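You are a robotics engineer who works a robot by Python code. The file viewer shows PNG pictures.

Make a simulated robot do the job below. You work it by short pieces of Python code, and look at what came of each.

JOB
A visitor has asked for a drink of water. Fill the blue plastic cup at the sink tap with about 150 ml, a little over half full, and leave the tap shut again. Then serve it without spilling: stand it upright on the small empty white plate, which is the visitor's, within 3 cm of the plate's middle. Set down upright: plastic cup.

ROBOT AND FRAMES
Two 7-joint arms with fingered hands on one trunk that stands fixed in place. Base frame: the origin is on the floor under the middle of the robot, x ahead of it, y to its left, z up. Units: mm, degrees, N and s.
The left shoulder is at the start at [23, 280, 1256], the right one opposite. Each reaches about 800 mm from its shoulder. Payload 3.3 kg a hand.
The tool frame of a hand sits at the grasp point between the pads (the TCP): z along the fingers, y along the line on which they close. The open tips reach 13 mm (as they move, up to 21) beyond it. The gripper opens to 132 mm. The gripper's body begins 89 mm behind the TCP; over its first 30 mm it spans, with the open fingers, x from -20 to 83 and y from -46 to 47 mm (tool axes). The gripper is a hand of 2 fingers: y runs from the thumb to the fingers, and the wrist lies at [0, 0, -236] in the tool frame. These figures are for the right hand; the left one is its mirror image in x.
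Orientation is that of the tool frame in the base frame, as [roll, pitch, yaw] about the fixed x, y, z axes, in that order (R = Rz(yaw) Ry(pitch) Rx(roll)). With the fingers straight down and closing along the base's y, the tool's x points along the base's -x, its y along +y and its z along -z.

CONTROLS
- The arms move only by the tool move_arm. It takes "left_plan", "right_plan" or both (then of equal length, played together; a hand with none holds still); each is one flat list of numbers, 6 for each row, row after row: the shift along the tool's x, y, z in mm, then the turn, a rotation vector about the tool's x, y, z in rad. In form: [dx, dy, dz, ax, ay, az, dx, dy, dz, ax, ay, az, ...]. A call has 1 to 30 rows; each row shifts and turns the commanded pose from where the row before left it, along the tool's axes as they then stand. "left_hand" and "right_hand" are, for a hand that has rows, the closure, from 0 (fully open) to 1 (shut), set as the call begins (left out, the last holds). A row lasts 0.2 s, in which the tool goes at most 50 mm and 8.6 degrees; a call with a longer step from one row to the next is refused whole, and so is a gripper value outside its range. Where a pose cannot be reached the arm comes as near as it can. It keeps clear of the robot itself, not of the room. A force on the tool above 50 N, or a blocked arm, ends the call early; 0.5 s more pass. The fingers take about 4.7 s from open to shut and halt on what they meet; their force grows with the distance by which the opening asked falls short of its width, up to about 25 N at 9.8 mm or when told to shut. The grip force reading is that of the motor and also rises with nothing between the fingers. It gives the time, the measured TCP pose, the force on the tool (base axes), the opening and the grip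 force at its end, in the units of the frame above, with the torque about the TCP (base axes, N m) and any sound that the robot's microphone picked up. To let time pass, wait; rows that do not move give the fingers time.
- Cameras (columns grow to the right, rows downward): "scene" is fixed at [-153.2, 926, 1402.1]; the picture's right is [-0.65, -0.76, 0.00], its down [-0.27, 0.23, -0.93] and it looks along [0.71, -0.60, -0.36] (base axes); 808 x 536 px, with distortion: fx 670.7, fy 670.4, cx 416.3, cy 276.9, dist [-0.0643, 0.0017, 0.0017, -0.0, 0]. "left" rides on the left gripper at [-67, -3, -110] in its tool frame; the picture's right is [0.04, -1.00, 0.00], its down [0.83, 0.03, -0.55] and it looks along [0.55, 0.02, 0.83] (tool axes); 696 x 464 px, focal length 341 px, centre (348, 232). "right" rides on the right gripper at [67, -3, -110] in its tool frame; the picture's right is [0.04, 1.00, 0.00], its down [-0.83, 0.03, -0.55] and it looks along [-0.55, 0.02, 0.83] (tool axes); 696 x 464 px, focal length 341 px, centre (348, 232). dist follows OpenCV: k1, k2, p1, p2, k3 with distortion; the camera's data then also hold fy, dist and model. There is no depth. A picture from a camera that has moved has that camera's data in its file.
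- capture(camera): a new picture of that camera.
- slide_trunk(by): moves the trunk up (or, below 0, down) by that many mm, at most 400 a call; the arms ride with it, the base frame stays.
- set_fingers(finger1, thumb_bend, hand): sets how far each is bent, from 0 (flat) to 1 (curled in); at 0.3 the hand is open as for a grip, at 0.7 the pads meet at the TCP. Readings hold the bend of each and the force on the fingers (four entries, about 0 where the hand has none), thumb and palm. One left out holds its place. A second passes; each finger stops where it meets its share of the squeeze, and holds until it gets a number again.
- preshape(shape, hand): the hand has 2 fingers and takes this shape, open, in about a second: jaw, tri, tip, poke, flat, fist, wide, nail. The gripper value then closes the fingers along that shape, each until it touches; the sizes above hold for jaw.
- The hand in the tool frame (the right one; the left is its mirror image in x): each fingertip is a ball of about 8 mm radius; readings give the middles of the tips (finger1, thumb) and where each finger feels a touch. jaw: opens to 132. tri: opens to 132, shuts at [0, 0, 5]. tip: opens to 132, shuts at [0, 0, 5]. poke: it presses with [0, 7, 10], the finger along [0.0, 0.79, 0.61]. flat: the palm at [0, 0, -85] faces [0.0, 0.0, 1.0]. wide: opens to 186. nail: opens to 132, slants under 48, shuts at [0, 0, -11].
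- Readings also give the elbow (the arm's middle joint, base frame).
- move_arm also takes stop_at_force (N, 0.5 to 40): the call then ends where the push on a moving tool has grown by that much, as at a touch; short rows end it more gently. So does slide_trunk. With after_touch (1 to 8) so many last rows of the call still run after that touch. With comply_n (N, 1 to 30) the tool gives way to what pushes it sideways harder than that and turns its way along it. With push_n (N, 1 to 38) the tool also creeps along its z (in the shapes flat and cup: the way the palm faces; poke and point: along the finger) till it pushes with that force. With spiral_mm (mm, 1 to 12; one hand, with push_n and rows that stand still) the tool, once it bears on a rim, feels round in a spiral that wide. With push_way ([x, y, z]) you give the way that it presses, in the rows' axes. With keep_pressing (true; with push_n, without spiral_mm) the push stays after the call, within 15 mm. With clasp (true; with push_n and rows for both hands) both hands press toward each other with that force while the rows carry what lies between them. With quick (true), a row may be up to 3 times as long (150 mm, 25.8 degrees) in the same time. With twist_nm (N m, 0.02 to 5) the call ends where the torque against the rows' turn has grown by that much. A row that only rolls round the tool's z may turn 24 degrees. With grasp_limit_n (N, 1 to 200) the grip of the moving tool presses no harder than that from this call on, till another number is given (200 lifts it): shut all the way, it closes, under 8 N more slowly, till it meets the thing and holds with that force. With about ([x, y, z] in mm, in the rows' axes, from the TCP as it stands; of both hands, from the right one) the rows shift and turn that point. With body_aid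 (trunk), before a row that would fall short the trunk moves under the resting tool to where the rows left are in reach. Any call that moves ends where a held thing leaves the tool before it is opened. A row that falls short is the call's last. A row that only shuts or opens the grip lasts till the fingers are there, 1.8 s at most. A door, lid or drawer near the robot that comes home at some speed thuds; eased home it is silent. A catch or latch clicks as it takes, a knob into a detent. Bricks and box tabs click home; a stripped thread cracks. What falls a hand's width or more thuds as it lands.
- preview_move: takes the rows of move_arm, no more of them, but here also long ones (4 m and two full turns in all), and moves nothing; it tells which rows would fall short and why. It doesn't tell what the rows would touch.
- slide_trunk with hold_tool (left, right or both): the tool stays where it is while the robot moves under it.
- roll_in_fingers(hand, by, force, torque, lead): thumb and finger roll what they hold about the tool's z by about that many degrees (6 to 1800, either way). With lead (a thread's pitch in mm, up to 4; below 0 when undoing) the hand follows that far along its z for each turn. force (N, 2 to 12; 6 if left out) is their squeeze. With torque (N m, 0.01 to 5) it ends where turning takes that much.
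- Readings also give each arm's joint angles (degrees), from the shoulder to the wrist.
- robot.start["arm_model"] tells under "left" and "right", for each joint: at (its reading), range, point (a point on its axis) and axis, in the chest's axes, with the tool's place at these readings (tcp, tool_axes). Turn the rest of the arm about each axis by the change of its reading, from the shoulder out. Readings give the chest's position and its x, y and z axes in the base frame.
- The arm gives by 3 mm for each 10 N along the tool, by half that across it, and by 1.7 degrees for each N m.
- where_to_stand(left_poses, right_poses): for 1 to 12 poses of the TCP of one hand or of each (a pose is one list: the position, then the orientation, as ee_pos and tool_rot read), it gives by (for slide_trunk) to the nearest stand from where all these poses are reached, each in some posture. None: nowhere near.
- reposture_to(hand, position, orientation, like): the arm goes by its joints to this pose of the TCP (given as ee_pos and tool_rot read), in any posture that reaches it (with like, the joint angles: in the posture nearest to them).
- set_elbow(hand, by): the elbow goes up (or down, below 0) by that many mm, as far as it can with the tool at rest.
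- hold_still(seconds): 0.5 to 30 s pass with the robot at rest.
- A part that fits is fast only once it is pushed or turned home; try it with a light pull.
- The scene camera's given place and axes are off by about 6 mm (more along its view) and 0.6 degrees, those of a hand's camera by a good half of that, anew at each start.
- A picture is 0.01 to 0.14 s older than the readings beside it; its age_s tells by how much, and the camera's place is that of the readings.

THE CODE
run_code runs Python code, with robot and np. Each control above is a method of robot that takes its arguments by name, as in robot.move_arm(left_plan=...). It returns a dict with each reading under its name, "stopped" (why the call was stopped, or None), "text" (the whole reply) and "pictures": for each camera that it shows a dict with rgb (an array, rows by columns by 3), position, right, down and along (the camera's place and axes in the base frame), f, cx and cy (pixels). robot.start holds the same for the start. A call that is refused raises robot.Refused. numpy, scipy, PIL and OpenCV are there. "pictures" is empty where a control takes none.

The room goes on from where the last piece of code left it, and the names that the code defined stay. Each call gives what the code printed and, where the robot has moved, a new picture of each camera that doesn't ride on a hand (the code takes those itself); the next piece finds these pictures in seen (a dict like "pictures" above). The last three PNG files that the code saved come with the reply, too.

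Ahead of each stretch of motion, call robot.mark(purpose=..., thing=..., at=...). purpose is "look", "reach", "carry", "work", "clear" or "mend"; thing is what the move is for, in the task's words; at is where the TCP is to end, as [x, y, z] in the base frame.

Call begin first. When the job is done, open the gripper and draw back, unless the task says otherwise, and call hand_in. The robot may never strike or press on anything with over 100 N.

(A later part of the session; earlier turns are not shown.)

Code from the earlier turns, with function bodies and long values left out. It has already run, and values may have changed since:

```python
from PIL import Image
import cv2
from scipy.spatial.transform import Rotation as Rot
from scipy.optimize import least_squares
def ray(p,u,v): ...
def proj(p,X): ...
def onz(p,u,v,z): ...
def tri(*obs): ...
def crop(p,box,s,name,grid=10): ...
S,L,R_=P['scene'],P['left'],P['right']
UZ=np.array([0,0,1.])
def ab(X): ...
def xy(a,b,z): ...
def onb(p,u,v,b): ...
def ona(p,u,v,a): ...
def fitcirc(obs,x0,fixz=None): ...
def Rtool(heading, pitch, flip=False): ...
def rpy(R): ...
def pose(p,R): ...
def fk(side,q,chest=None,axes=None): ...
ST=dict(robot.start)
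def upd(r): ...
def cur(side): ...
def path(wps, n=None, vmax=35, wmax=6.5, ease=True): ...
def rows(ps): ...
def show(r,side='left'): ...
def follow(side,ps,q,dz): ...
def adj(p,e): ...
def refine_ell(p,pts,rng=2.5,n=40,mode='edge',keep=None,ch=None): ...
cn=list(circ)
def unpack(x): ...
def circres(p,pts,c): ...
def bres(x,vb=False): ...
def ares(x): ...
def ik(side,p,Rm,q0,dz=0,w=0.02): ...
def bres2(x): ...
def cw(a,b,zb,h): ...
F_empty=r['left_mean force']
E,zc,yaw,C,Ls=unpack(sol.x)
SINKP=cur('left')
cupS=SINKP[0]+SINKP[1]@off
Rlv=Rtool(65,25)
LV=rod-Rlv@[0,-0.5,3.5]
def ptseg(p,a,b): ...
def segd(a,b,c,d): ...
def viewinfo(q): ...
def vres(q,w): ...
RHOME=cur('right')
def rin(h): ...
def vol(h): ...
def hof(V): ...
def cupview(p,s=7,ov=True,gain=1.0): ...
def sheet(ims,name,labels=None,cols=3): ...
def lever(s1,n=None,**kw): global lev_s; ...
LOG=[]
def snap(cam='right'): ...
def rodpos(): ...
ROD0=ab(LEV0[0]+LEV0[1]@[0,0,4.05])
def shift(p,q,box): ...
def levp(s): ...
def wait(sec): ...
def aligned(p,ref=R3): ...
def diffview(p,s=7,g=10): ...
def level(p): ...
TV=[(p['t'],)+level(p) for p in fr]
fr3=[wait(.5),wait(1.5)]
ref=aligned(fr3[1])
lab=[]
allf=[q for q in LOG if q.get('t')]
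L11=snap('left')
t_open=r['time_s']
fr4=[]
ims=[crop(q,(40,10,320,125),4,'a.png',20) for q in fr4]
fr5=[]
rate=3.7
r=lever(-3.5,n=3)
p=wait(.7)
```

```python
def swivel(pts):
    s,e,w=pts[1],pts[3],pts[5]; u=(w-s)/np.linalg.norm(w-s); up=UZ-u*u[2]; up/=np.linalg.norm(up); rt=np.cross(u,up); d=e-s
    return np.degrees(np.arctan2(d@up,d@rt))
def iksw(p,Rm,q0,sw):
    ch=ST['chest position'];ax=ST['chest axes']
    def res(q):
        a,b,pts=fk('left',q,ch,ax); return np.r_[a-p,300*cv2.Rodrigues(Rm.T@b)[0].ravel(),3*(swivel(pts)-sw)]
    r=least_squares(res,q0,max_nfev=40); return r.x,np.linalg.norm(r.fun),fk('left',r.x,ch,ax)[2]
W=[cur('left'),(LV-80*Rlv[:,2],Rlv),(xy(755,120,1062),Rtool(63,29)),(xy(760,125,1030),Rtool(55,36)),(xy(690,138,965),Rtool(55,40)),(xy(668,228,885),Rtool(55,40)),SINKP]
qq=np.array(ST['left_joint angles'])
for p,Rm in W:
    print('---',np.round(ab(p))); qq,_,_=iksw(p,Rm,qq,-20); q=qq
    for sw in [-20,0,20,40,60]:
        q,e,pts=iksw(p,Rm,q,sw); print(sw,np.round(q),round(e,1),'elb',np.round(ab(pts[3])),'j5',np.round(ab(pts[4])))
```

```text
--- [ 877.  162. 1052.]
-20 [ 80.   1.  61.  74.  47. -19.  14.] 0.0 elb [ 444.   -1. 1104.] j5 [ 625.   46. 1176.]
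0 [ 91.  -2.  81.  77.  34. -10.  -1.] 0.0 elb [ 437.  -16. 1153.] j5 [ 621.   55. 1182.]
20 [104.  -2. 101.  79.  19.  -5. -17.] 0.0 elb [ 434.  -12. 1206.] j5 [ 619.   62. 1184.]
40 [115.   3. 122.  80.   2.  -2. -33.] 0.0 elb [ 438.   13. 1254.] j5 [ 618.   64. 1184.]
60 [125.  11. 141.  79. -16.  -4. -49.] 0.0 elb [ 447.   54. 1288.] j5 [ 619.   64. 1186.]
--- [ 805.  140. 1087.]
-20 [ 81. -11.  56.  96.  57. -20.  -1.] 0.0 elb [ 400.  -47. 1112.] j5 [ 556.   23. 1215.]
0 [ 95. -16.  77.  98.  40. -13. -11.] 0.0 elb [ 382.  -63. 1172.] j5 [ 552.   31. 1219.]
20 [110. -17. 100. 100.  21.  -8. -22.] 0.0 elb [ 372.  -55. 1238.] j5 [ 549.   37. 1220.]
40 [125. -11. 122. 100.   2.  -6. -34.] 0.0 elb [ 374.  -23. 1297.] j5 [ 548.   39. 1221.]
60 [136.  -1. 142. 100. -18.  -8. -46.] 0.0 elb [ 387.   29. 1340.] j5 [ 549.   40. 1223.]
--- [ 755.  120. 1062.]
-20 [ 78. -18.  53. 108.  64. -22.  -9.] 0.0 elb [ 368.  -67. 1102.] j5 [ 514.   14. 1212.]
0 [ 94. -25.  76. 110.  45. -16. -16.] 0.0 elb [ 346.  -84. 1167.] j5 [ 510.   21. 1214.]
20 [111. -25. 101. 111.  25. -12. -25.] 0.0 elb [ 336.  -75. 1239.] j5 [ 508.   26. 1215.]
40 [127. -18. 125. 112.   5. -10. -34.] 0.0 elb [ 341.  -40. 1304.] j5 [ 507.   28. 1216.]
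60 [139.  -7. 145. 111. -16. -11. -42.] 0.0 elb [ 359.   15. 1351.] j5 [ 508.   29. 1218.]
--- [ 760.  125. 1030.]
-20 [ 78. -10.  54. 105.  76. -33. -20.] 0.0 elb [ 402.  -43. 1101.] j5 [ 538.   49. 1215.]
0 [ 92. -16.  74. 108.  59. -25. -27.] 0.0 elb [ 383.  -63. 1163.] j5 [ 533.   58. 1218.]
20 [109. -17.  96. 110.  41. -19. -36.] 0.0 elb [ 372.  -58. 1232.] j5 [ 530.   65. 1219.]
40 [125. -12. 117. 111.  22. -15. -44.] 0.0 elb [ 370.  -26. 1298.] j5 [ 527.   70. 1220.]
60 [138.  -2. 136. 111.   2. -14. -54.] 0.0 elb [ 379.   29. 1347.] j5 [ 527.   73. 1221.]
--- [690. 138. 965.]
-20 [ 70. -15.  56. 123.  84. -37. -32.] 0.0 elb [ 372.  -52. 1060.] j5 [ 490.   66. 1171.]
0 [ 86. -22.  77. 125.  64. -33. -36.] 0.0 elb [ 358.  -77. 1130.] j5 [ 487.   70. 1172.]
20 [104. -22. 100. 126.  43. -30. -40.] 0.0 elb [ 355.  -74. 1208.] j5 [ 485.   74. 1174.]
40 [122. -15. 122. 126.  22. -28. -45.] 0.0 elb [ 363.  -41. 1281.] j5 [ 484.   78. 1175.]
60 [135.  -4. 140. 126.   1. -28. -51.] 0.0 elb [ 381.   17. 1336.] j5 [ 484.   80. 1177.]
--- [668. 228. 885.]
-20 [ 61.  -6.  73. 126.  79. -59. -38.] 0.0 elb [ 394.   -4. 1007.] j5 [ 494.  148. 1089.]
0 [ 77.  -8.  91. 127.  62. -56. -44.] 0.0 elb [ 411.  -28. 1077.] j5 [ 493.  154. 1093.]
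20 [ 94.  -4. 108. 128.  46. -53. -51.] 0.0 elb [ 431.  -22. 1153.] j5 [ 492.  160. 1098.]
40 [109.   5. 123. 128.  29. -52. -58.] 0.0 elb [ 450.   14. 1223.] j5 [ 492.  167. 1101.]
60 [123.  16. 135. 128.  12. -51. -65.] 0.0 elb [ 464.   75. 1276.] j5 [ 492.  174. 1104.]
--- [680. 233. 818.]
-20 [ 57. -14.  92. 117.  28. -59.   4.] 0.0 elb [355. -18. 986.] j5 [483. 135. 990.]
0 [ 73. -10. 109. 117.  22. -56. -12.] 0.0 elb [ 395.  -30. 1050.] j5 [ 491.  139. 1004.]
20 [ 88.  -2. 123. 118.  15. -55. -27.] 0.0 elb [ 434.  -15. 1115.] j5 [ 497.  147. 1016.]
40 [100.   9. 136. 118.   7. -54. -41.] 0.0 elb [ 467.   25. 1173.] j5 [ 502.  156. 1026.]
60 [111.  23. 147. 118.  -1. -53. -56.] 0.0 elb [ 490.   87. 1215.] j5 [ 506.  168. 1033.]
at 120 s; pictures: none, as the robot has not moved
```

```python
robot.mark(purpose='clear',thing='sink tap lever',at=[float(v) for v in LV-80*Rlv[:,2]])
RP=(np.array([300,-60,1150.]),RHOME[1])
pr_=path([cur('right'),RP],wmax=7.5,vmax=38); n=len(pr_)-1
pl_=[cur('left')]*4+path([cur('left'),(LV-80*Rlv[:,2],Rlv)],n=n-4)
pv=robot.preview_move(left_plan=rows(pl_),right_plan=rows(pr_))['text'];print(n,pv)
if 'every row' in pv and 'short' not in pv:
    r=upd(robot.move_arm(left_plan=rows(pl_),right_plan=rows(pr_),left_hand=0.68)); show(r,'both')
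    L12=snap('left'); S12=snap('scene')
    a=crop(S,(130,340,190,460),8,'b.png',10); b=crop(S12,(130,340,190,460),8,'b.png',10); sheet([a,b],'b.png')
    print('lever top shift px',shift(S,S12,(140,346,160,362)))
    crop(L12,(0,0,696,464),2,'a.png',50)
```

```text
14 every row is in reach
left fingertips at the last pose, as now bent (base frame): [[461.0, 678.0, 1086.0], [481.0, 669.0, 1086.0]]
right fingertips at the last pose, as now bent (base frame): [[299.0, 14.0, 1142.0], [299.0, -134.0, 1141.0]]
t 124.7 stopped None
left {'ee_pos': [471.3, 669.6, 1086.0], 'tool_rot': [179.4, 65.1, -115.8], 'ft_force': [0.8, -0.5, -0.5], 'torque': [-0.02, -0.03, -0.02], 'width': 42.6, 'finger_force': 0.0, 'shape': 'jaw', 'bend': [0.57, 0.57], 'finger forces': [0.0, 0.0, 0.0, 0.0, 0.0, 0.1], 'fingertips': [[0.5, 28.3, 5.2], [-0.4, -30.1, 3.9]], 'joint angles': [75.5, -7.1, 46.7, 95.5, 63.7, -25.1, 3.1], 'elbow': [313.0, 263.8, 1089.8]} ab [ 806.738  140.219 1086.   ]
right {'ee_pos': [298.3, -61.0, 1146.3], 'tool_rot': [179.7, 0.0, -179.8], 'ft_force': [-0.7, -0.3, -0.8], 'torque': [0.01, -0.02, 0.06], 'width': 132.3, 'finger_force': 0.1, 'shape': 'jaw', 'bend': [0.3, 0.3], 'finger forces': [0.0, 0.1, 0.0, 0.1, 0.1, 0.0], 'fingertips': [[0.0, 73.8, 4.6], [0.0, -73.6, 4.8]], 'joint angles': [164.2, -0.8, -119.9, 93.8, -47.9, 69.5, 102.7], 'elbow': [133.4, -255.4, 1429.2]} ab [ 167.796 -254.063 1146.3  ]
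{"left joints allow a turn about the tool's z of": [180.0, -220.0], "right joints allow a turn about the tool's z of": [80.0, -280.0], 'trunk travel left (down, up)': [-436.0, 325.0], 'chest position': [11.1, 1.1, 1154.7], 'chest axes': [[0.9991, -0.0001, -0.0413], [0.0, 1.0, -0.0012], [0.0413, 0.0012, 0.9991]]}
lever top shift px (array([0., 0.]), 0.99)
at 125 s; pictures: scene, b.png, a.png
```

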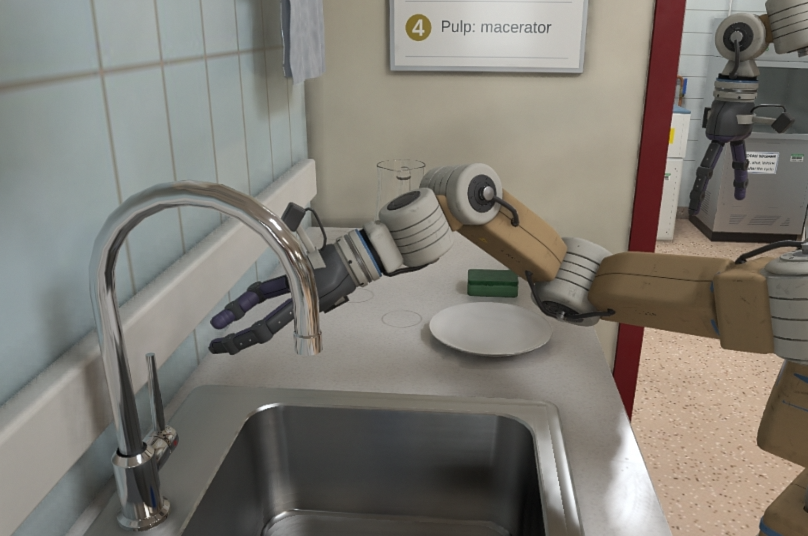

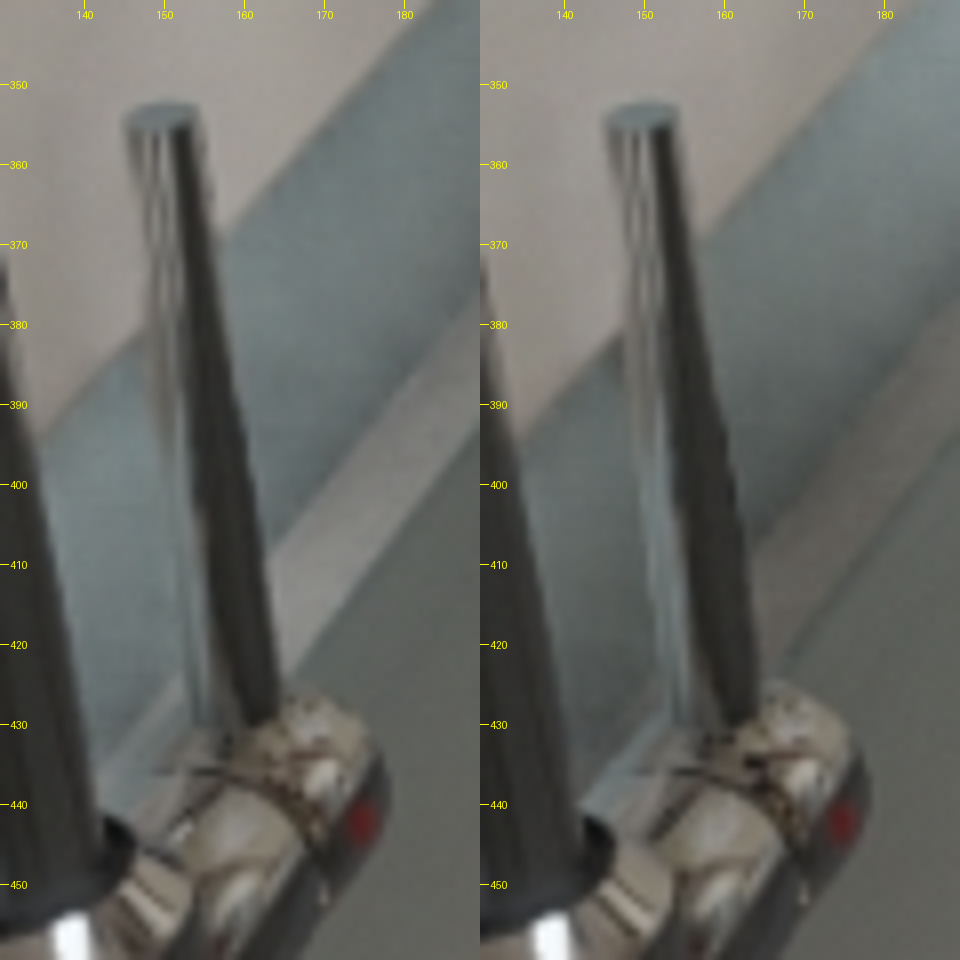

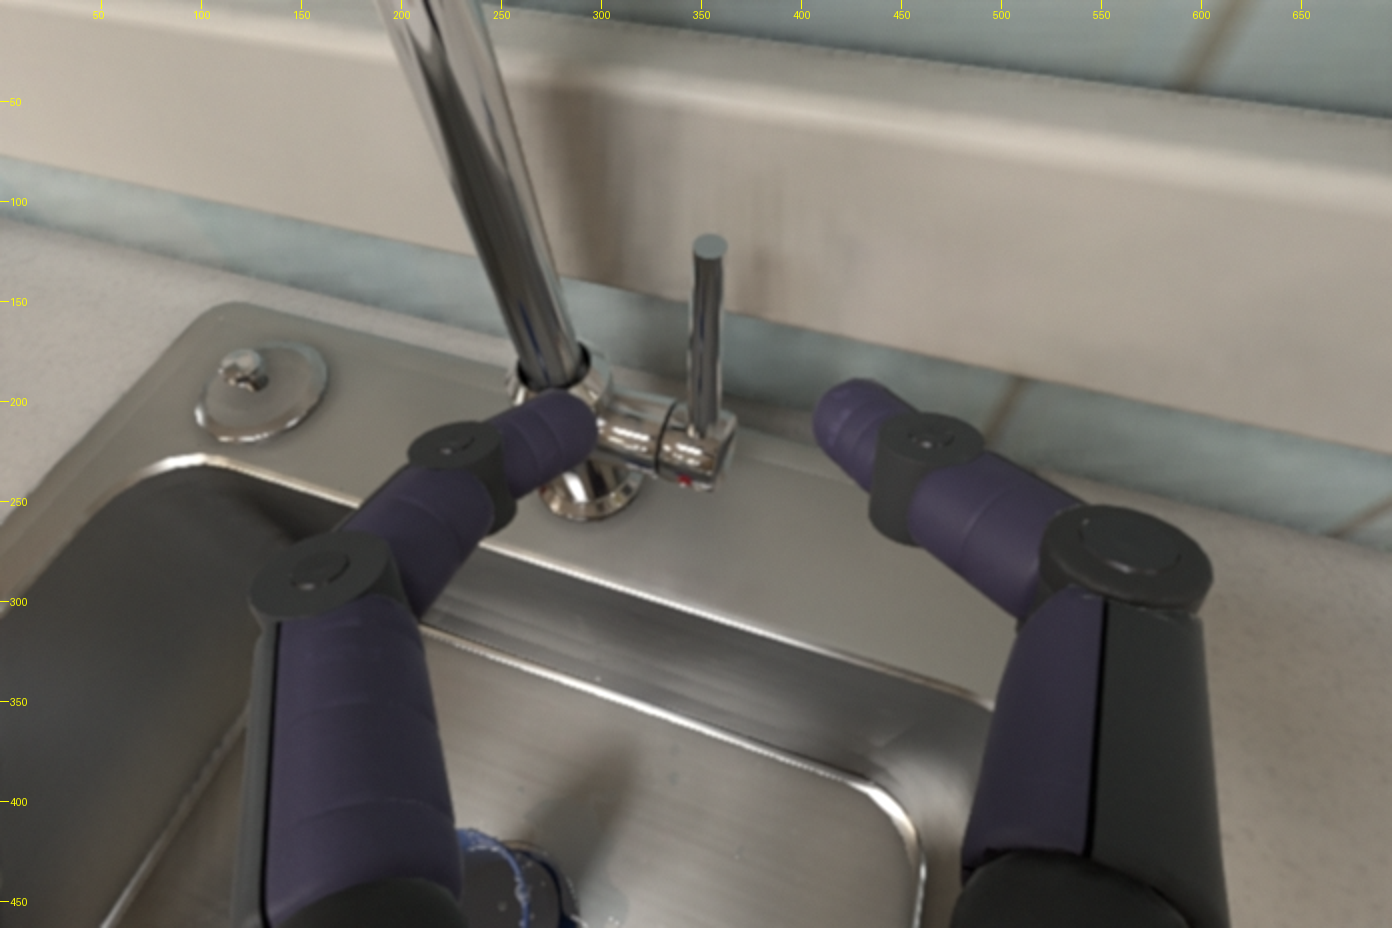

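```python
Rs=Rtool(45,40); off2=np.array([0,-1,4.3]); GS=cupS+[0,0,2]-Rs@off2
robot.mark(purpose='reach',thing='blue plastic cup',at=[float(v) for v in GS])
r=upd(robot.set_elbow(hand='left',by=220)); show(r)
wps=[cur('left'),(xy(750,115,1030),Rtool(54,35)),(xy(700,145,950),Rtool(48,40)),(GS+xy(-14,0,66),Rs)]
ps=path(wps,vmax=28)
o=follow('left',ps+[(GS,Rs)],np.array(ST['left_joint angles']),0)
for (q,e,pts),(pp,Rm) in list(zip(o,ps+[(GS,Rs)])): print(np.round(q),round(e,1),'elb',np.round(ab(pts[3])),'wr',np.round(ab(pts[5])),'cam',np.round(ab(pp+Rm@[-67,-3,-110])))
print(robot.preview_move(left_plan=rows(ps+[(GS,Rs)]))['text'])
```

```text
t 126.5 stopped None
left {'ee_pos': [471.1, 670.1, 1086.4], 'tool_rot': [179.3, 65.2, -115.9], 'ft_force': [-0.3, 0.8, 0.5], 'torque': [0.0, 0.03, 0.01], 'width': 42.6, 'finger_force': 0.1, 'shape': 'jaw', 'bend': [0.57, 0.57], 'finger forces': [0.1, 0.1, 0.0, 0.0, 0.0, 0.0], 'fingertips': [[0.5, 28.3, 5.2], [-0.4, -30.1, 3.9]], 'joint angles': [126.9, -10.1, 124.8, 101.0, -0.5, -7.3, -36.0], 'elbow': [277.9, 252.9, 1306.3]} ab [ 806.95   140.714 1086.4  ]
{'trunk travel left (down, up)': [-436.0, 325.0], 'chest position': [12.2, 1.1, 1154.2], 'chest axes': [[0.9991, -0.0002, -0.0413], [0.0001, 1.0, -0.0014], [0.0413, 0.0014, 0.9991]]}
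[126.  -9. 125. 100.  -1.  -7. -36.] 0.0 elb [ 377.  -18. 1303.] wr [ 605.   68. 1186.] cam [ 741.  113. 1193.]
[126. -10. 125. 101.   0.  -8. -36.] 0.0 elb [ 374.  -19. 1305.] wr [ 601.   67. 1185.] cam [ 737.  111. 1191.]
[127. -11. 126. 104.   2.  -9. -37.] 0.0 elb [ 369.  -20. 1308.] wr [ 592.   67. 1182.] cam [ 729.  107. 1185.]
[129. -12. 126. 107.   5. -11. -40.] 0.0 elb [ 363.  -21. 1313.] wr [ 580.   68. 1179.] cam [ 719.  103. 1175.]
[130. -12. 127. 111.   8. -14. -43.] 0.0 elb [ 360.  -19. 1318.] wr [ 567.   74. 1172.] cam [ 707.  101. 1162.]
[131. -10. 127. 114.  12. -17. -48.] 0.0 elb [ 364.  -12. 1323.] wr [ 558.   85. 1165.] cam [ 699.  104. 1147.]
[130.  -9. 128. 117.  14. -21. -50.] 0.0 elb [ 369.  -11. 1319.] wr [ 549.   94. 1149.] cam [ 689.  110. 1128.]
[129.  -8. 128. 120.  16. -26. -53.] 0.0 elb [ 378.   -8. 1314.] wr [ 538.  106. 1132.] cam [ 679.  118. 1108.]
[128.  -5. 128. 123.  18. -31. -57.] 0.0 elb [ 389.   -2. 1309.] wr [ 528.  120. 1116.] cam [ 668.  128. 1089.]
[127.  -2. 128. 125.  21. -35. -62.] 0.0 elb [ 403.    9. 1305.] wr [ 519.  136. 1101.] cam [ 659.  140. 1071.]
[125.   1. 128. 127.  23. -41. -67.] 0.0 elb [ 418.   19. 1297.] wr [ 509.  151. 1085.] cam [ 648.  154. 1055.]
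[124.   7. 128. 128.  27. -46. -74.] 0.0 elb [ 436.   37. 1289.] wr [ 500.  170. 1070.] cam [ 640.  172. 1040.]
[123.  13. 127. 128.  33. -49. -84.] 0.0 elb [ 456.   66. 1282.] wr [ 494.  192. 1056.] cam [ 634.  192. 1026.]
[123.  20. 125. 128.  40. -51. -93.] 0.0 elb [ 470.   93. 1275.] wr [ 490.  211. 1047.] cam [ 630.  209. 1017.]
[ 122.   24.  124.  127.   44.  -51. -100.] 0.0 elb [ 478.  113. 1270.] wr [ 487.  224. 1041.] cam [ 627.  221. 1011.]
[ 122.   26.  124.  127.   46.  -52. -103.] 0.0 elb [ 482.  123. 1268.] wr [ 486.  230. 1038.] cam [ 626.  227. 1008.]
[112.  32. 138. 116.  33. -56. -93.] 0.0 elb [ 500.  133. 1215.] wr [500. 230. 972.] cam [640. 227. 942.]
every row is in reach
left fingertips at the last pose, as now bent (base frame): [[301.0, 668.0, 817.0], [342.0, 625.0, 818.0]]
at 127 s; pictures: scene
```

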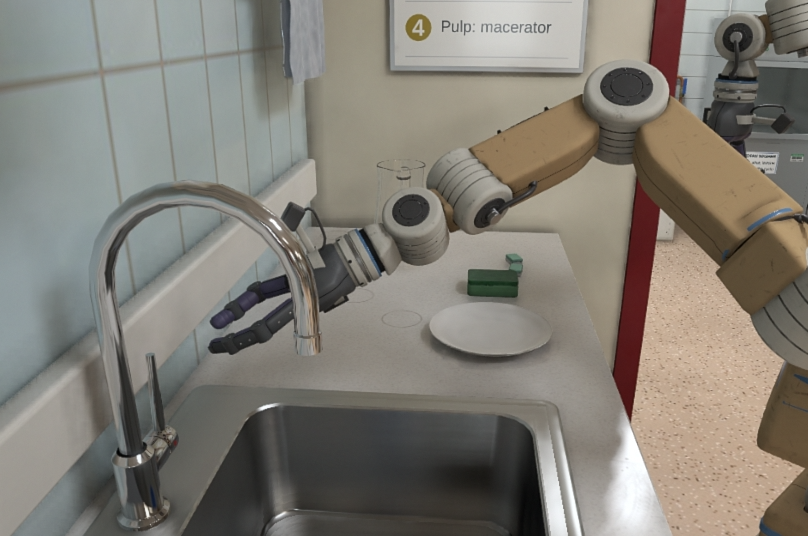

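```python
r=upd(robot.move_arm(left_plan=rows(ps)+[0.]*6*8,left_hand=0.2)); show(r); F0=r.get('left_mean force')
L13=snap('left'); crop(L13,(0,0,696,464),2,'a.png',50); crop(L13,(260,110,450,290),6,'b.png',10)
```

```text
t 131.2 stopped None
left {'ee_pos': [310.0, 633.3, 885.2], 'tool_rot': [-179.6, 49.9, -134.4], 'ft_force': [0.0, 0.1, -1.3], 'mean force': [-0.05, 0.02, -0.11], 'torque': [0.01, 0.05, 0.0], 'width': 105.1, 'finger_force': 0.2, 'shape': 'jaw', 'bend': [0.38, 0.39], 'finger forces': [0.1, 0.1, 0.0, 0.0, 0.0, 0.0], 'fingertips': [[-1.2, 60.4, 5.6], [0.0, -60.5, 4.8]], 'joint angles': [122.3, 25.2, 123.2, 128.3, 48.2, -52.0, -103.7], 'elbow': [256.5, 426.3, 1269.0]} ab [667.014 228.608 885.2  ]
{"left joints allow a turn about the tool's z of": [80.0, -290.0], 'trunk travel left (down, up)': [-436.0, 325.0], 'chest position': [12.0, 2.3, 1154.4], 'chest axes': [[0.9992, -0.0001, -0.0406], [0.0, 1.0, -0.0019], [0.0406, 0.0019, 0.9992]]}
at 131 s; pictures: scene, a.png, b.png
```

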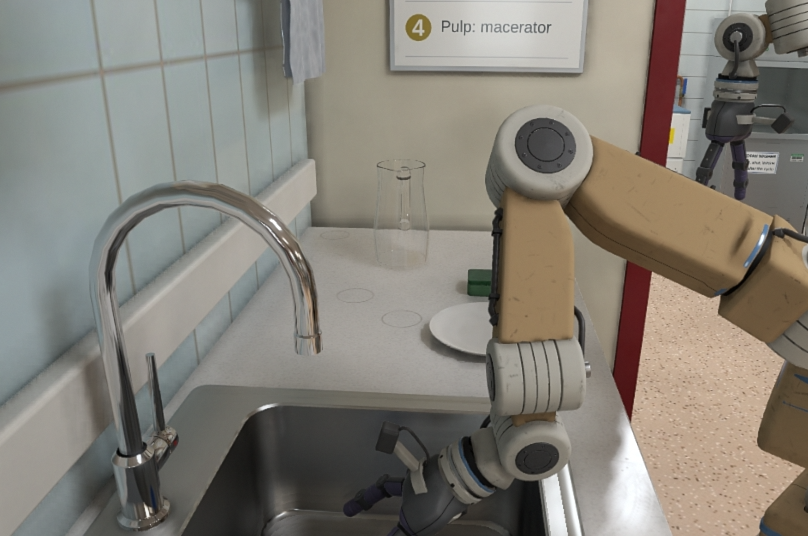

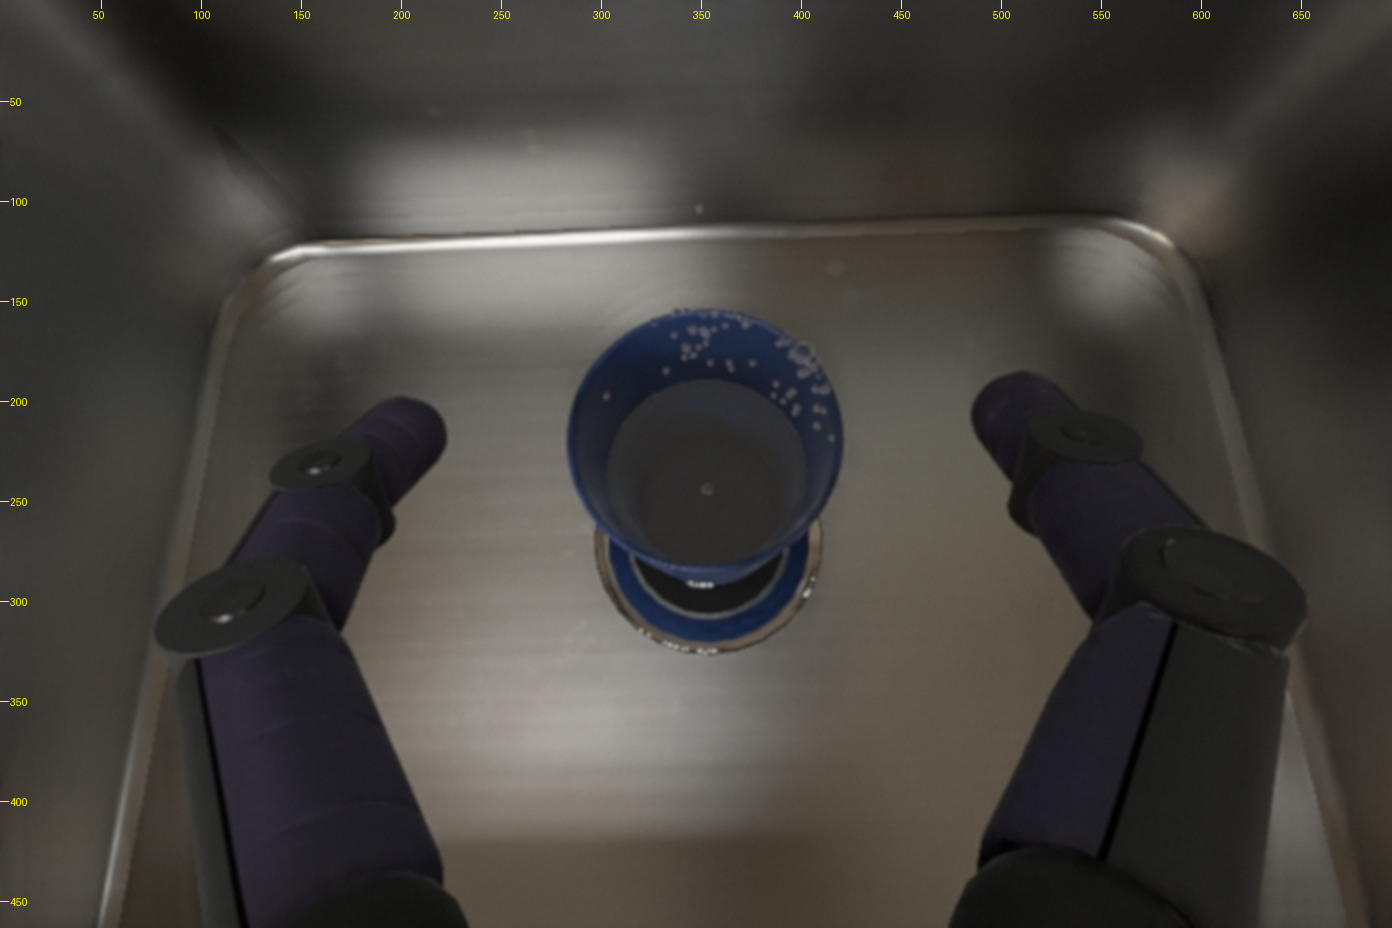

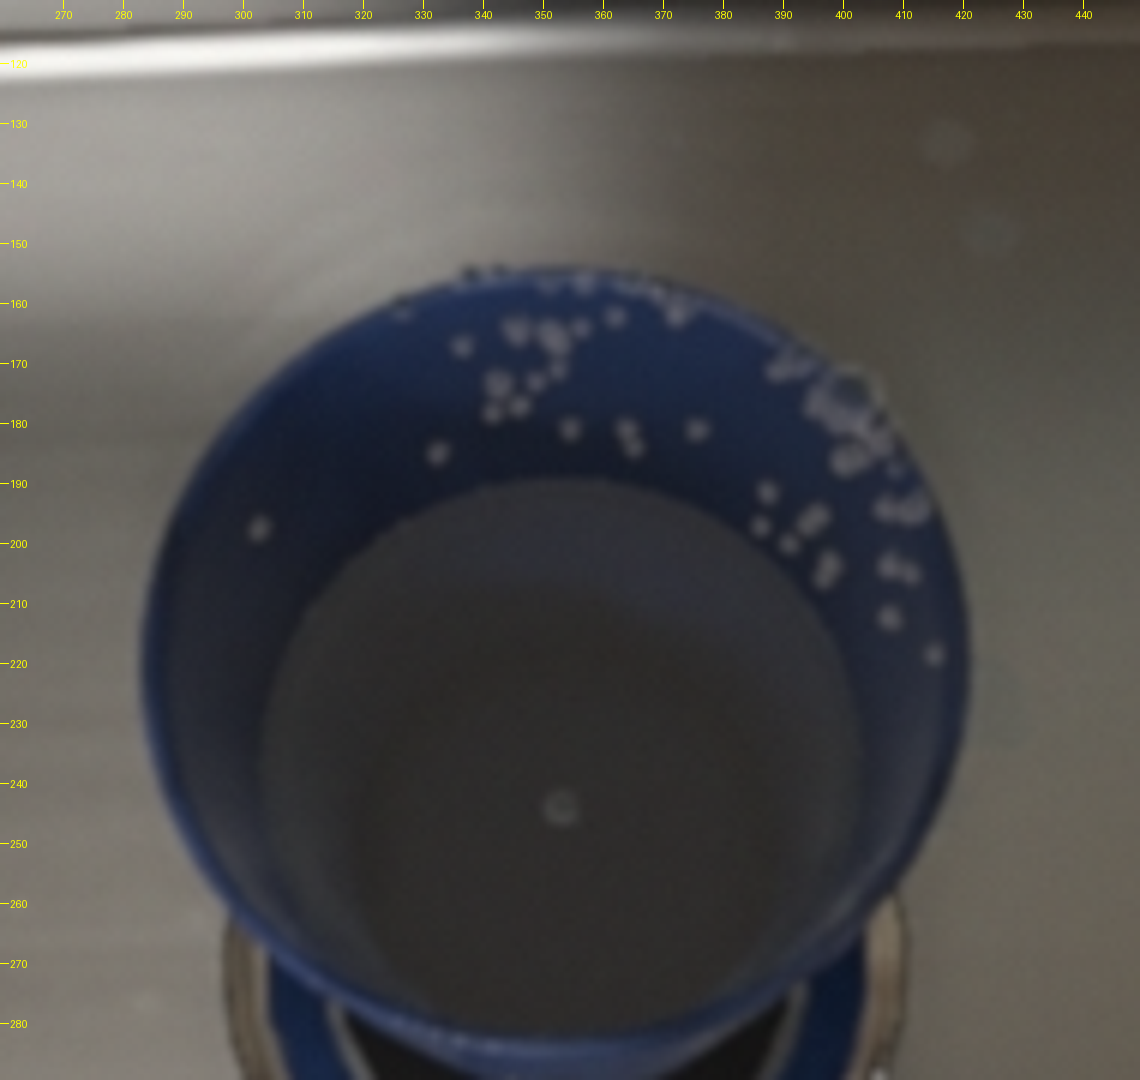

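```python
La13=adj(L13,E[1])
rp=refine_ell(L13,[(282.7,220),(421.3,220),(352,153.5),(303,175),(387,163),(303,267),(404,263)],rng=1.5,keep=lambda u,v:v<258 and not(u>322 and v<198 and not 374<u<390))
so=least_squares(lambda x:circres(La13,rp,np.array([x[0],x[1],x[2],35.9])),[cupS[0],cupS[1],841]); rc=so.x; print('rim',rc,ab(rc),np.std(so.fun))
wp=refine_ell(L13,[(303,238),(403.5,238),(353,189),(318,203),(388,203),(306,256),(400,256)],rng=2,keep=lambda u,v:v<240 and not(382<u<402 and v<212))
so=least_squares(lambda x:circres(La13,wp,np.array([rc[0],rc[1],x[0],x[1]])),[805,31]); print('water z,r',so.x,'below rim',rc[2]-so.x[0],'ml',vol(96-(rc[2]-so.x[0])),np.std(so.fun))
c2=np.r_[(rc[:2]+cupS[:2])/2,cupS[2]+1]; GS=c2-Rs@off2; print(c2,cupS)
if np.linalg.norm(rc[:2]-cupS[:2])<5:
    robot.mark(purpose='reach',thing='blue plastic cup',at=[float(v) for v in GS])
    r=upd(robot.move_arm(left_plan=rows(path([cur('left'),(GS,Rs)],vmax=18)),left_hand=0.28)); show(r)
    p,Rc=cur('left'); print('cup in tool',Rc.T@(c2-p))
    L14=snap('left'); crop(L14,(0,0,696,464),2,'a.png',50)
```

```text
rim [317.927 646.243 845.78 ] [681.772 232.155 845.78 ] 0.2406183720066498
water z,r [808.754  31.186] below rim 37.0265863656108 ml 148.58360887701804 0.24055652663802893
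[319.889 646.255 816.107] [321.85  646.266 815.107]
t 133.0 stopped None
left {'ee_pos': [315.6, 645.2, 819.7], 'tool_rot': [179.5, 50.5, -135.6], 'ft_force': [-0.3, 0.0, 0.5], 'torque': [-0.01, 0.01, -0.01], 'width': 93.4, 'finger_force': 0.1, 'shape': 'jaw', 'bend': [0.41, 0.43], 'finger forces': [0.0, 0.1, 0.0, 0.1, 0.0, 0.0], 'fingertips': [[0.0, 54.3, 5.5], [-0.1, -56.1, 5.7]], 'joint angles': [109.6, 29.7, 135.2, 117.5, 37.6, -58.0, -93.7], 'elbow': [263.3, 442.3, 1209.2]} ab [679.388 233.062 819.7  ]
{"left joints allow a turn about the tool's z of": [360.0, -310.0], 'trunk travel left (down, up)': [-436.0, 325.0], 'chest position': [12.0, 2.4, 1154.6], 'chest axes': [[0.9992, -0.0001, -0.0406], [0.0, 1.0, -0.002], [0.0406, 0.002, 0.9992]]}
cup in tool [ 0.354 -2.292  5.199]
at 133 s; pictures: scene, a.png
```

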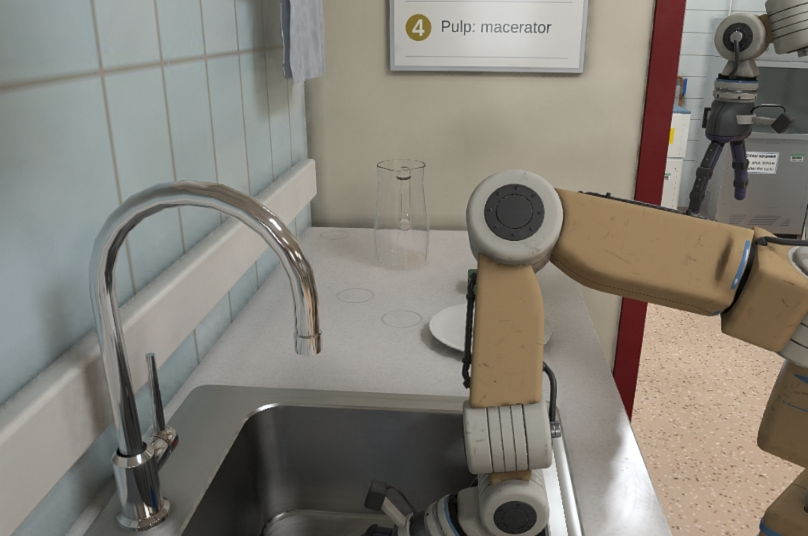

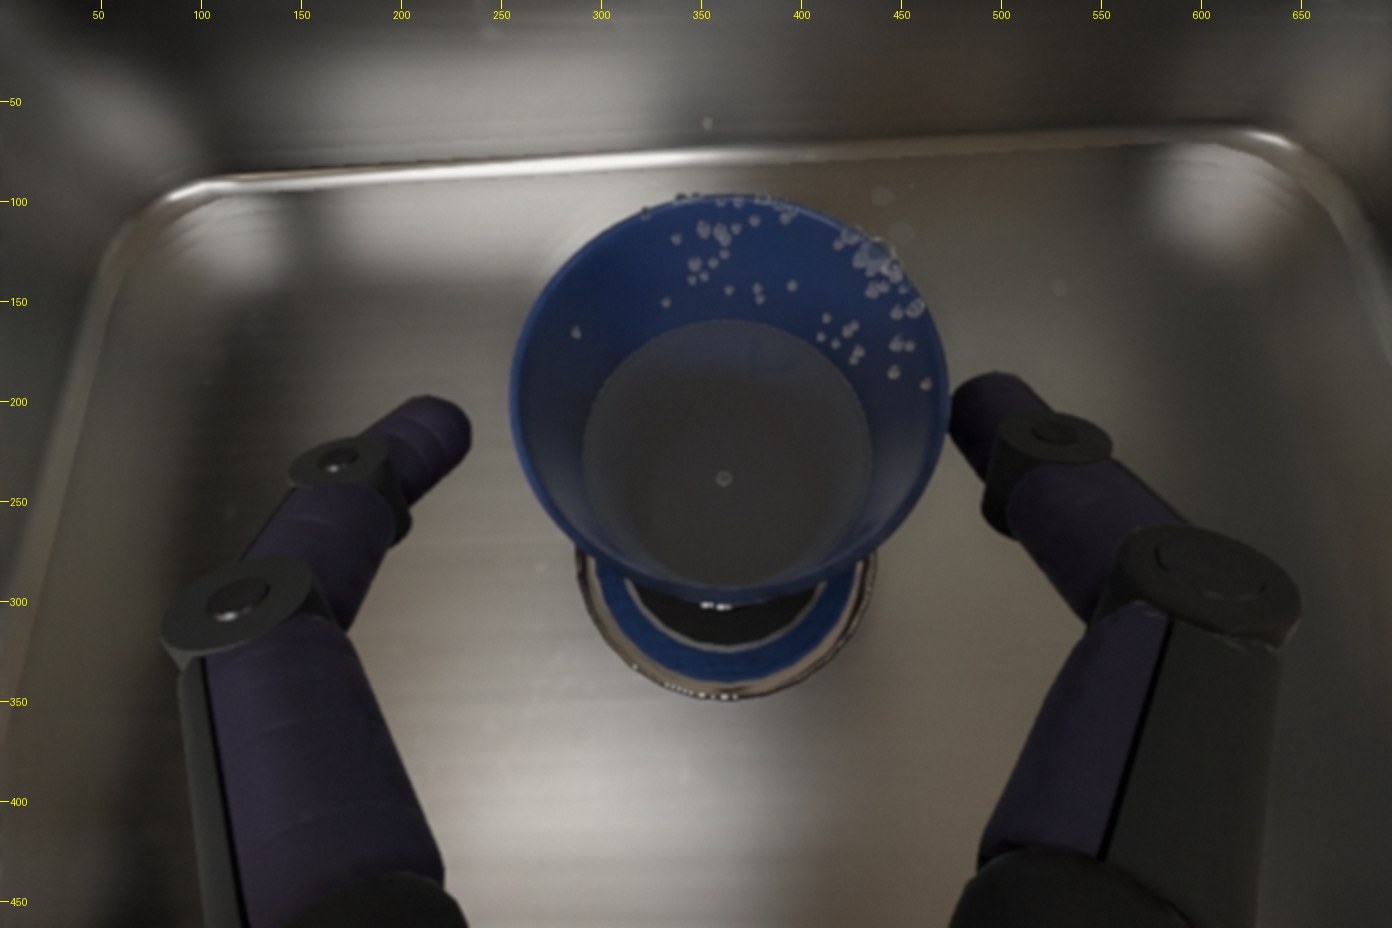

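```python
r=upd(robot.move_arm(left_plan=[0.]*6,left_hand=1.0,grasp_limit_n=10)); show(r)
if r['left_finger_force']<8: r=upd(robot.move_arm(left_plan=[0.]*6*3)); show(r)
p,Rc=cur('left'); GRIP2=(p,Rc); off3=np.mean(r['left_touch'],0); hgrip2=(p+Rc@off3)[2]-741.8; print(off3,hgrip2)
plate=C[cn.index('plate')]; print(plate)
if 60<r['left_width']<70:
    robot.mark(purpose='carry',thing='blue plastic cup with water',at=[float(plate[0]),float(plate[1]),998.])
    r=upd(robot.move_arm(left_plan=rows(path([(p,Rc),(p+[0,0,50],Rc)],n=7)))); show(r)
    r=upd(robot.hold_still(seconds=2.5)); print('mean',r['left_mean force'],'empty cup',F_empty,'no cup',F0)
L15=snap('left'); crop(L15,(0,0,696,464),2,'a.png',50)
```

```text
t 135.3 stopped None
left {'ee_pos': [315.6, 645.2, 819.2], 'tool_rot': [179.6, 50.3, -135.5], 'ft_force': [0.4, -0.1, -0.4], 'mean force': [-0.03, 0.01, -0.18], 'torque': [0.02, -0.02, 0.0], 'width': 62.9, 'finger_force': 10.4, 'shape': 'jaw', 'bend': [0.55, 0.47], 'finger forces': [8.6, 0.0, 0.0, 0.0, 8.9, 0.0], 'fingertips': [[-0.4, 33.4, 5.1], [0.5, -46.8, 5.3]], 'touch': [[0.1, 29.1, 4.4], [-0.4, -40.9, 3.2]], 'joint angles': [109.6, 29.7, 135.2, 117.5, 37.5, -58.0, -93.7], 'elbow': [263.3, 442.3, 1209.2]} ab [679.388 233.062 819.2  ]
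{"left joints allow a turn about the tool's z of": [360.0, -310.0], 'trunk travel left (down, up)': [-436.0, 325.0], 'chest position': [12.2, 2.5, 1154.5], 'chest axes': [[0.9992, -0.0001, -0.0407], [0.0, 1.0, -0.0021], [0.0407, 0.0021, 0.9992]]}
[-0.15 -5.9   3.8 ] 75.06184089273438
[521.699 196.558 935.246  99.312]
t 137.3 stopped None
left {'ee_pos': [316.5, 647.0, 870.3], 'tool_rot': [179.5, 50.3, -135.7], 'ft_force': [0.2, -0.2, -1.8], 'torque': [0.01, 0.01, 0.02], 'width': 63.0, 'finger_force': 9.9, 'shape': 'jaw', 'bend': [0.55, 0.47], 'finger forces': [9.6, 0.0, 0.0, 0.0, 9.6, 0.1], 'fingertips': [[-0.4, 33.4, 5.1], [0.5, -46.8, 5.3]], 'touch': [[0.1, 27.4, 5.7], [-0.4, -41.1, 3.3]], 'joint angles': [118.8, 26.1, 125.6, 123.4, 44.6, -52.4, -99.2], 'elbow': [260.1, 428.0, 1252.0]} ab [681.297 233.699 870.3  ]
{"left joints allow a turn about the tool's z of": [100.0, -290.0], 'trunk travel left (down, up)': [-436.0, 325.0], 'chest position': [10.8, 2.8, 1153.1], 'chest axes': [[0.9992, -0.0001, -0.0411], [0.0, 1.0, -0.0021], [0.0411, 0.002, 0.9992]]}
mean [-0.03, -0.03, -1.85] empty cup [-0.07, 0.16, -0.26] no cup [-0.05, 0.02, -0.11]
at 140 s; pictures: scene, a.png
```

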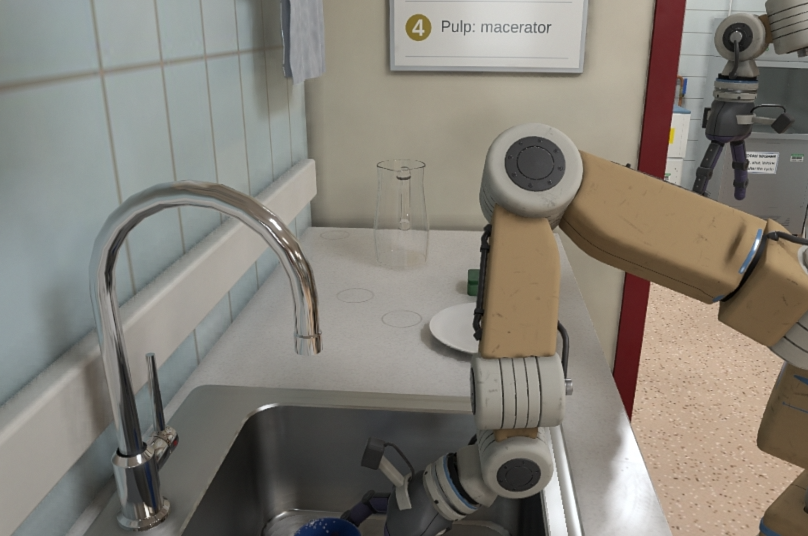

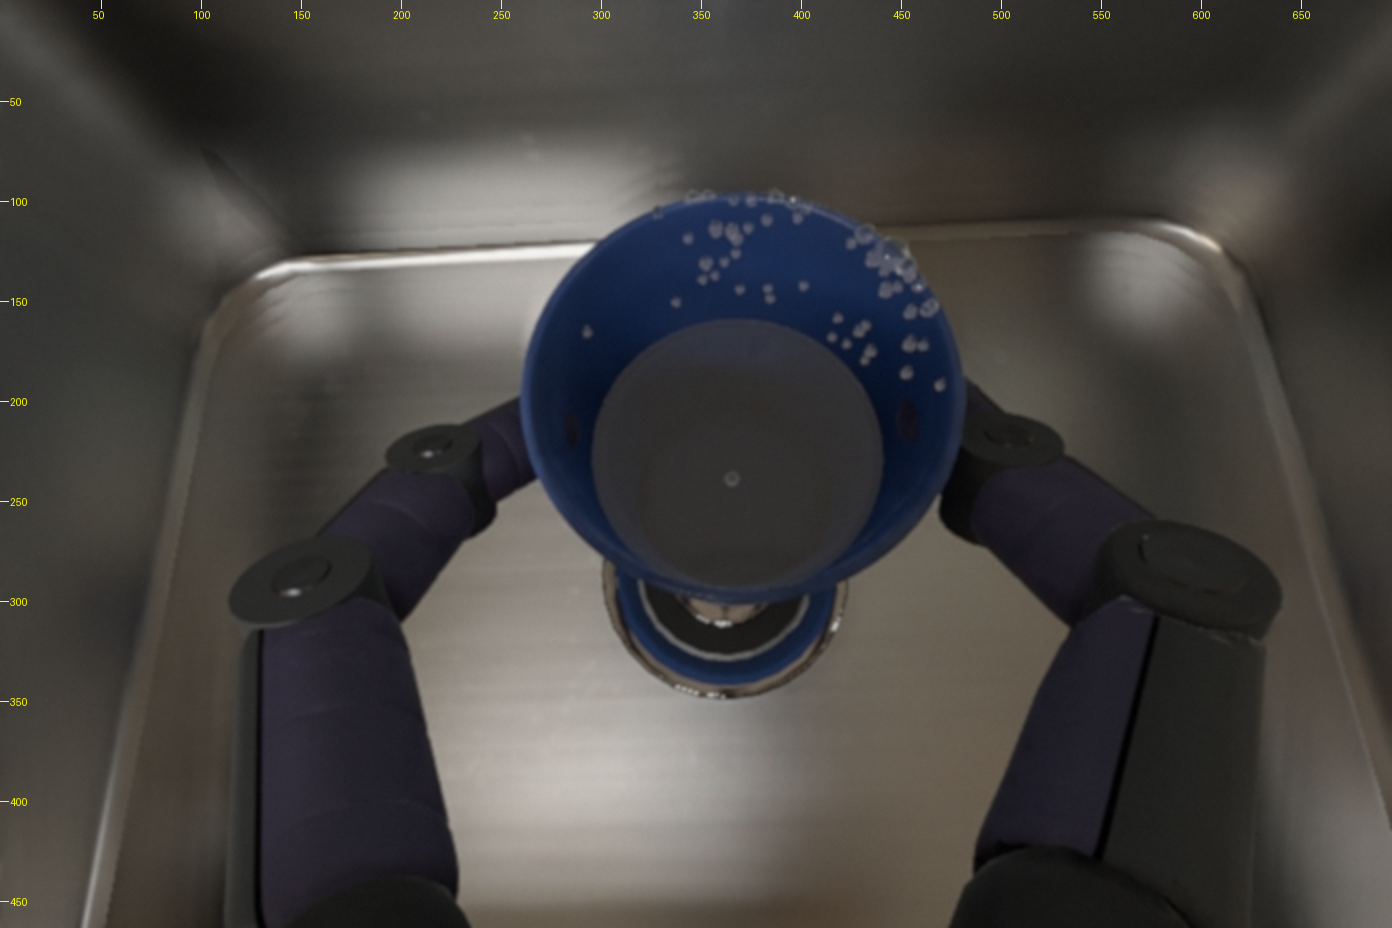

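```python
p,Rc=cur('left'); off3=np.array([0,-6.7,4.5])
def Rh(h): return Rot.from_euler('z',h-45,degrees=True).as_matrix()@Rc
def cw2(X,h): return (np.array(X)-Rh(h)@off3,Rh(h))
PL=np.array([plate[0],plate[1],0])
wps=[(p,Rc),cw2(xy(692,145,935),35),cw2(xy(700,60,1028),22),cw2(xy(650,-90,1045),-2),cw2(xy(560,-190,1040),-18),cw2(PL+[0,0,1020],-25)]
def smooth(wps,n):
    d=path(wps,n=200,ease=False); Pp=np.array([a for a,b in d]); rv=np.array([Rot.from_matrix(b@wps[0][1].T).as_rotvec() for a,b in d])
    from scipy.ndimage import gaussian_filter1d
    Y=np.c_[Pp,rv]; Yp=np.r_[2*Y[0]-Y[60:0:-1],Y,2*Y[-1]-Y[-2:-62:-1]]; Y=gaussian_filter1d(Yp,8,axis=0)[60:-60]
    k=np.arange(n); v=np.sin(np.pi/2*np.minimum(1,np.minimum(k+1,n-k)/6.))**2; t=np.r_[0,np.cumsum(v)/v.sum()]*200
    Yi=np.array([np.interp(t,np.arange(201),Y[:,j]) for j in range(6)]).T
    return [(y[:3],Rot.from_rotvec(y[3:]).as_matrix()@wps[0][1]) for y in Yi]
ps=smooth(wps,30)
o=follow('left',ps,np.array(ST['left_joint angles']),0)
for (q,e,pts),(pp,Rm) in list(zip(o,ps))[::2]: print(np.round(q),round(e,1),'elb',np.round(pts[3]),'wr',np.round(ab(pts[5])),'cam',np.round(ab(pp+Rm@[-67,-3,-110])),'cupbottom',np.round(ab(pp+Rm@off3)-[0,0,hgrip2]))
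print(max(np.linalg.norm(b[0]-a[0]) for a,b in zip(ps,ps[1:])))
print(robot.preview_move(left_plan=rows(ps))['text'])
```

```text
[117.  25. 126. 122.  44. -52. -97.] 0.0 elb [ 263.  426. 1247.] wr [ 500.  234. 1021.] cam [640. 230. 992.] cupbottom [685. 227. 792.]
[119.  24. 126. 123.  44. -52. -97.] 0.0 elb [ 263.  422. 1252.] wr [ 500.  230. 1025.] cam [640. 225. 996.] cupbottom [685. 221. 797.]
[122.  21. 125. 125.  44. -49. -99.] 0.0 elb [ 263.  408. 1271.] wr [ 503.  216. 1044.] cam [ 642.  204. 1015.] cupbottom [687. 198. 815.]
[ 128.   16.  124.  126.   43.  -44. -100.] 0.0 elb [ 259.  383. 1300.] wr [ 508.  194. 1074.] cam [ 646.  172. 1044.] cupbottom [690. 162. 845.]
[ 133.   10.  123.  126.   44.  -37. -100.] 0.0 elb [ 249.  357. 1328.] wr [ 515.  175. 1109.] cam [ 651.  142. 1080.] cupbottom [694. 129. 880.]
[ 139.    5.  121.  125.   45.  -29. -100.] 0.0 elb [ 235.  331. 1353.] wr [ 524.  159. 1149.] cam [ 656.  114. 1120.] cupbottom [698.  97. 920.]
[ 142.    2.  121.  122.   46.  -22. -100.] 0.0 elb [ 225.  314. 1366.] wr [ 531.  142. 1177.] cam [ 659.   85. 1148.] cupbottom [699.  64. 948.]
[ 143.   -1.  123.  120.   48.  -19. -101.] 0.0 elb [ 223.  302. 1369.] wr [ 536.  120. 1189.] cam [ 656.   48. 1159.] cupbottom [694.  24. 960.]
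[ 143.   -4.  126.  117.   50.  -17. -102.] 0.0 elb [ 225.  286. 1368.] wr [ 537.   91. 1195.] cam [ 647.    5. 1166.] cupbottom [682. -24. 966.]
[ 142.   -7.  129.  116.   53.  -16. -103.] 0.0 elb [ 227.  269. 1366.] wr [ 532.   63. 1198.] cam [ 631.  -36. 1169.] cupbottom [662. -70. 969.]
[ 142.  -10.  132.  116.   55.  -16. -105.] 0.0 elb [ 227.  252. 1365.] wr [ 520.   38. 1199.] cam [ 608.  -72. 1169.] cupbottom [ 635. -108.  970.]
[ 143.  -14.  135.  116.   57.  -17. -105.] 0.0 elb [ 225.  231. 1362.] wr [ 504.   12. 1197.] cam [ 580. -105. 1168.] cupbottom [ 603. -145.  968.]
[ 143.  -18.  138.  117.   58.  -17. -106.] 0.0 elb [ 222.  211. 1359.] wr [ 487.  -14. 1194.] cam [ 551. -138. 1165.] cupbottom [ 570. -179.  965.]
[ 143.  -21.  142.  117.   58.  -19. -106.] 0.0 elb [ 220.  193. 1355.] wr [ 468.  -37. 1186.] cam [ 521. -166. 1157.] cupbottom [ 537. -209.  957.]
[ 143.  -23.  146.  118.   57.  -20. -107.] 0.0 elb [ 219.  184. 1351.] wr [ 454.  -50. 1177.] cam [ 501. -182. 1147.] cupbottom [ 514. -226.  948.]
[ 143.  -23.  147.  118.   57.  -21. -107.] 0.0 elb [ 218.  182. 1351.] wr [ 451.  -54. 1174.] cam [ 495. -186. 1145.] cupbottom [ 508. -230.  945.]
25.72866459498027
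left hand would fall short: row 27, 28, 29 (row 27: the arm would meet the robot's body; short by 15.0 mm and 2.0 degrees; another posture of the arm reaches the last pose; with body_aid the robot looks for a place from which the rows are in reach)
left fingertips at the last pose, as now bent (base frame): [[539.0, 232.0, 1021.0], [505.0, 159.0, 1021.0]]
at 140 s; pictures: scene
```

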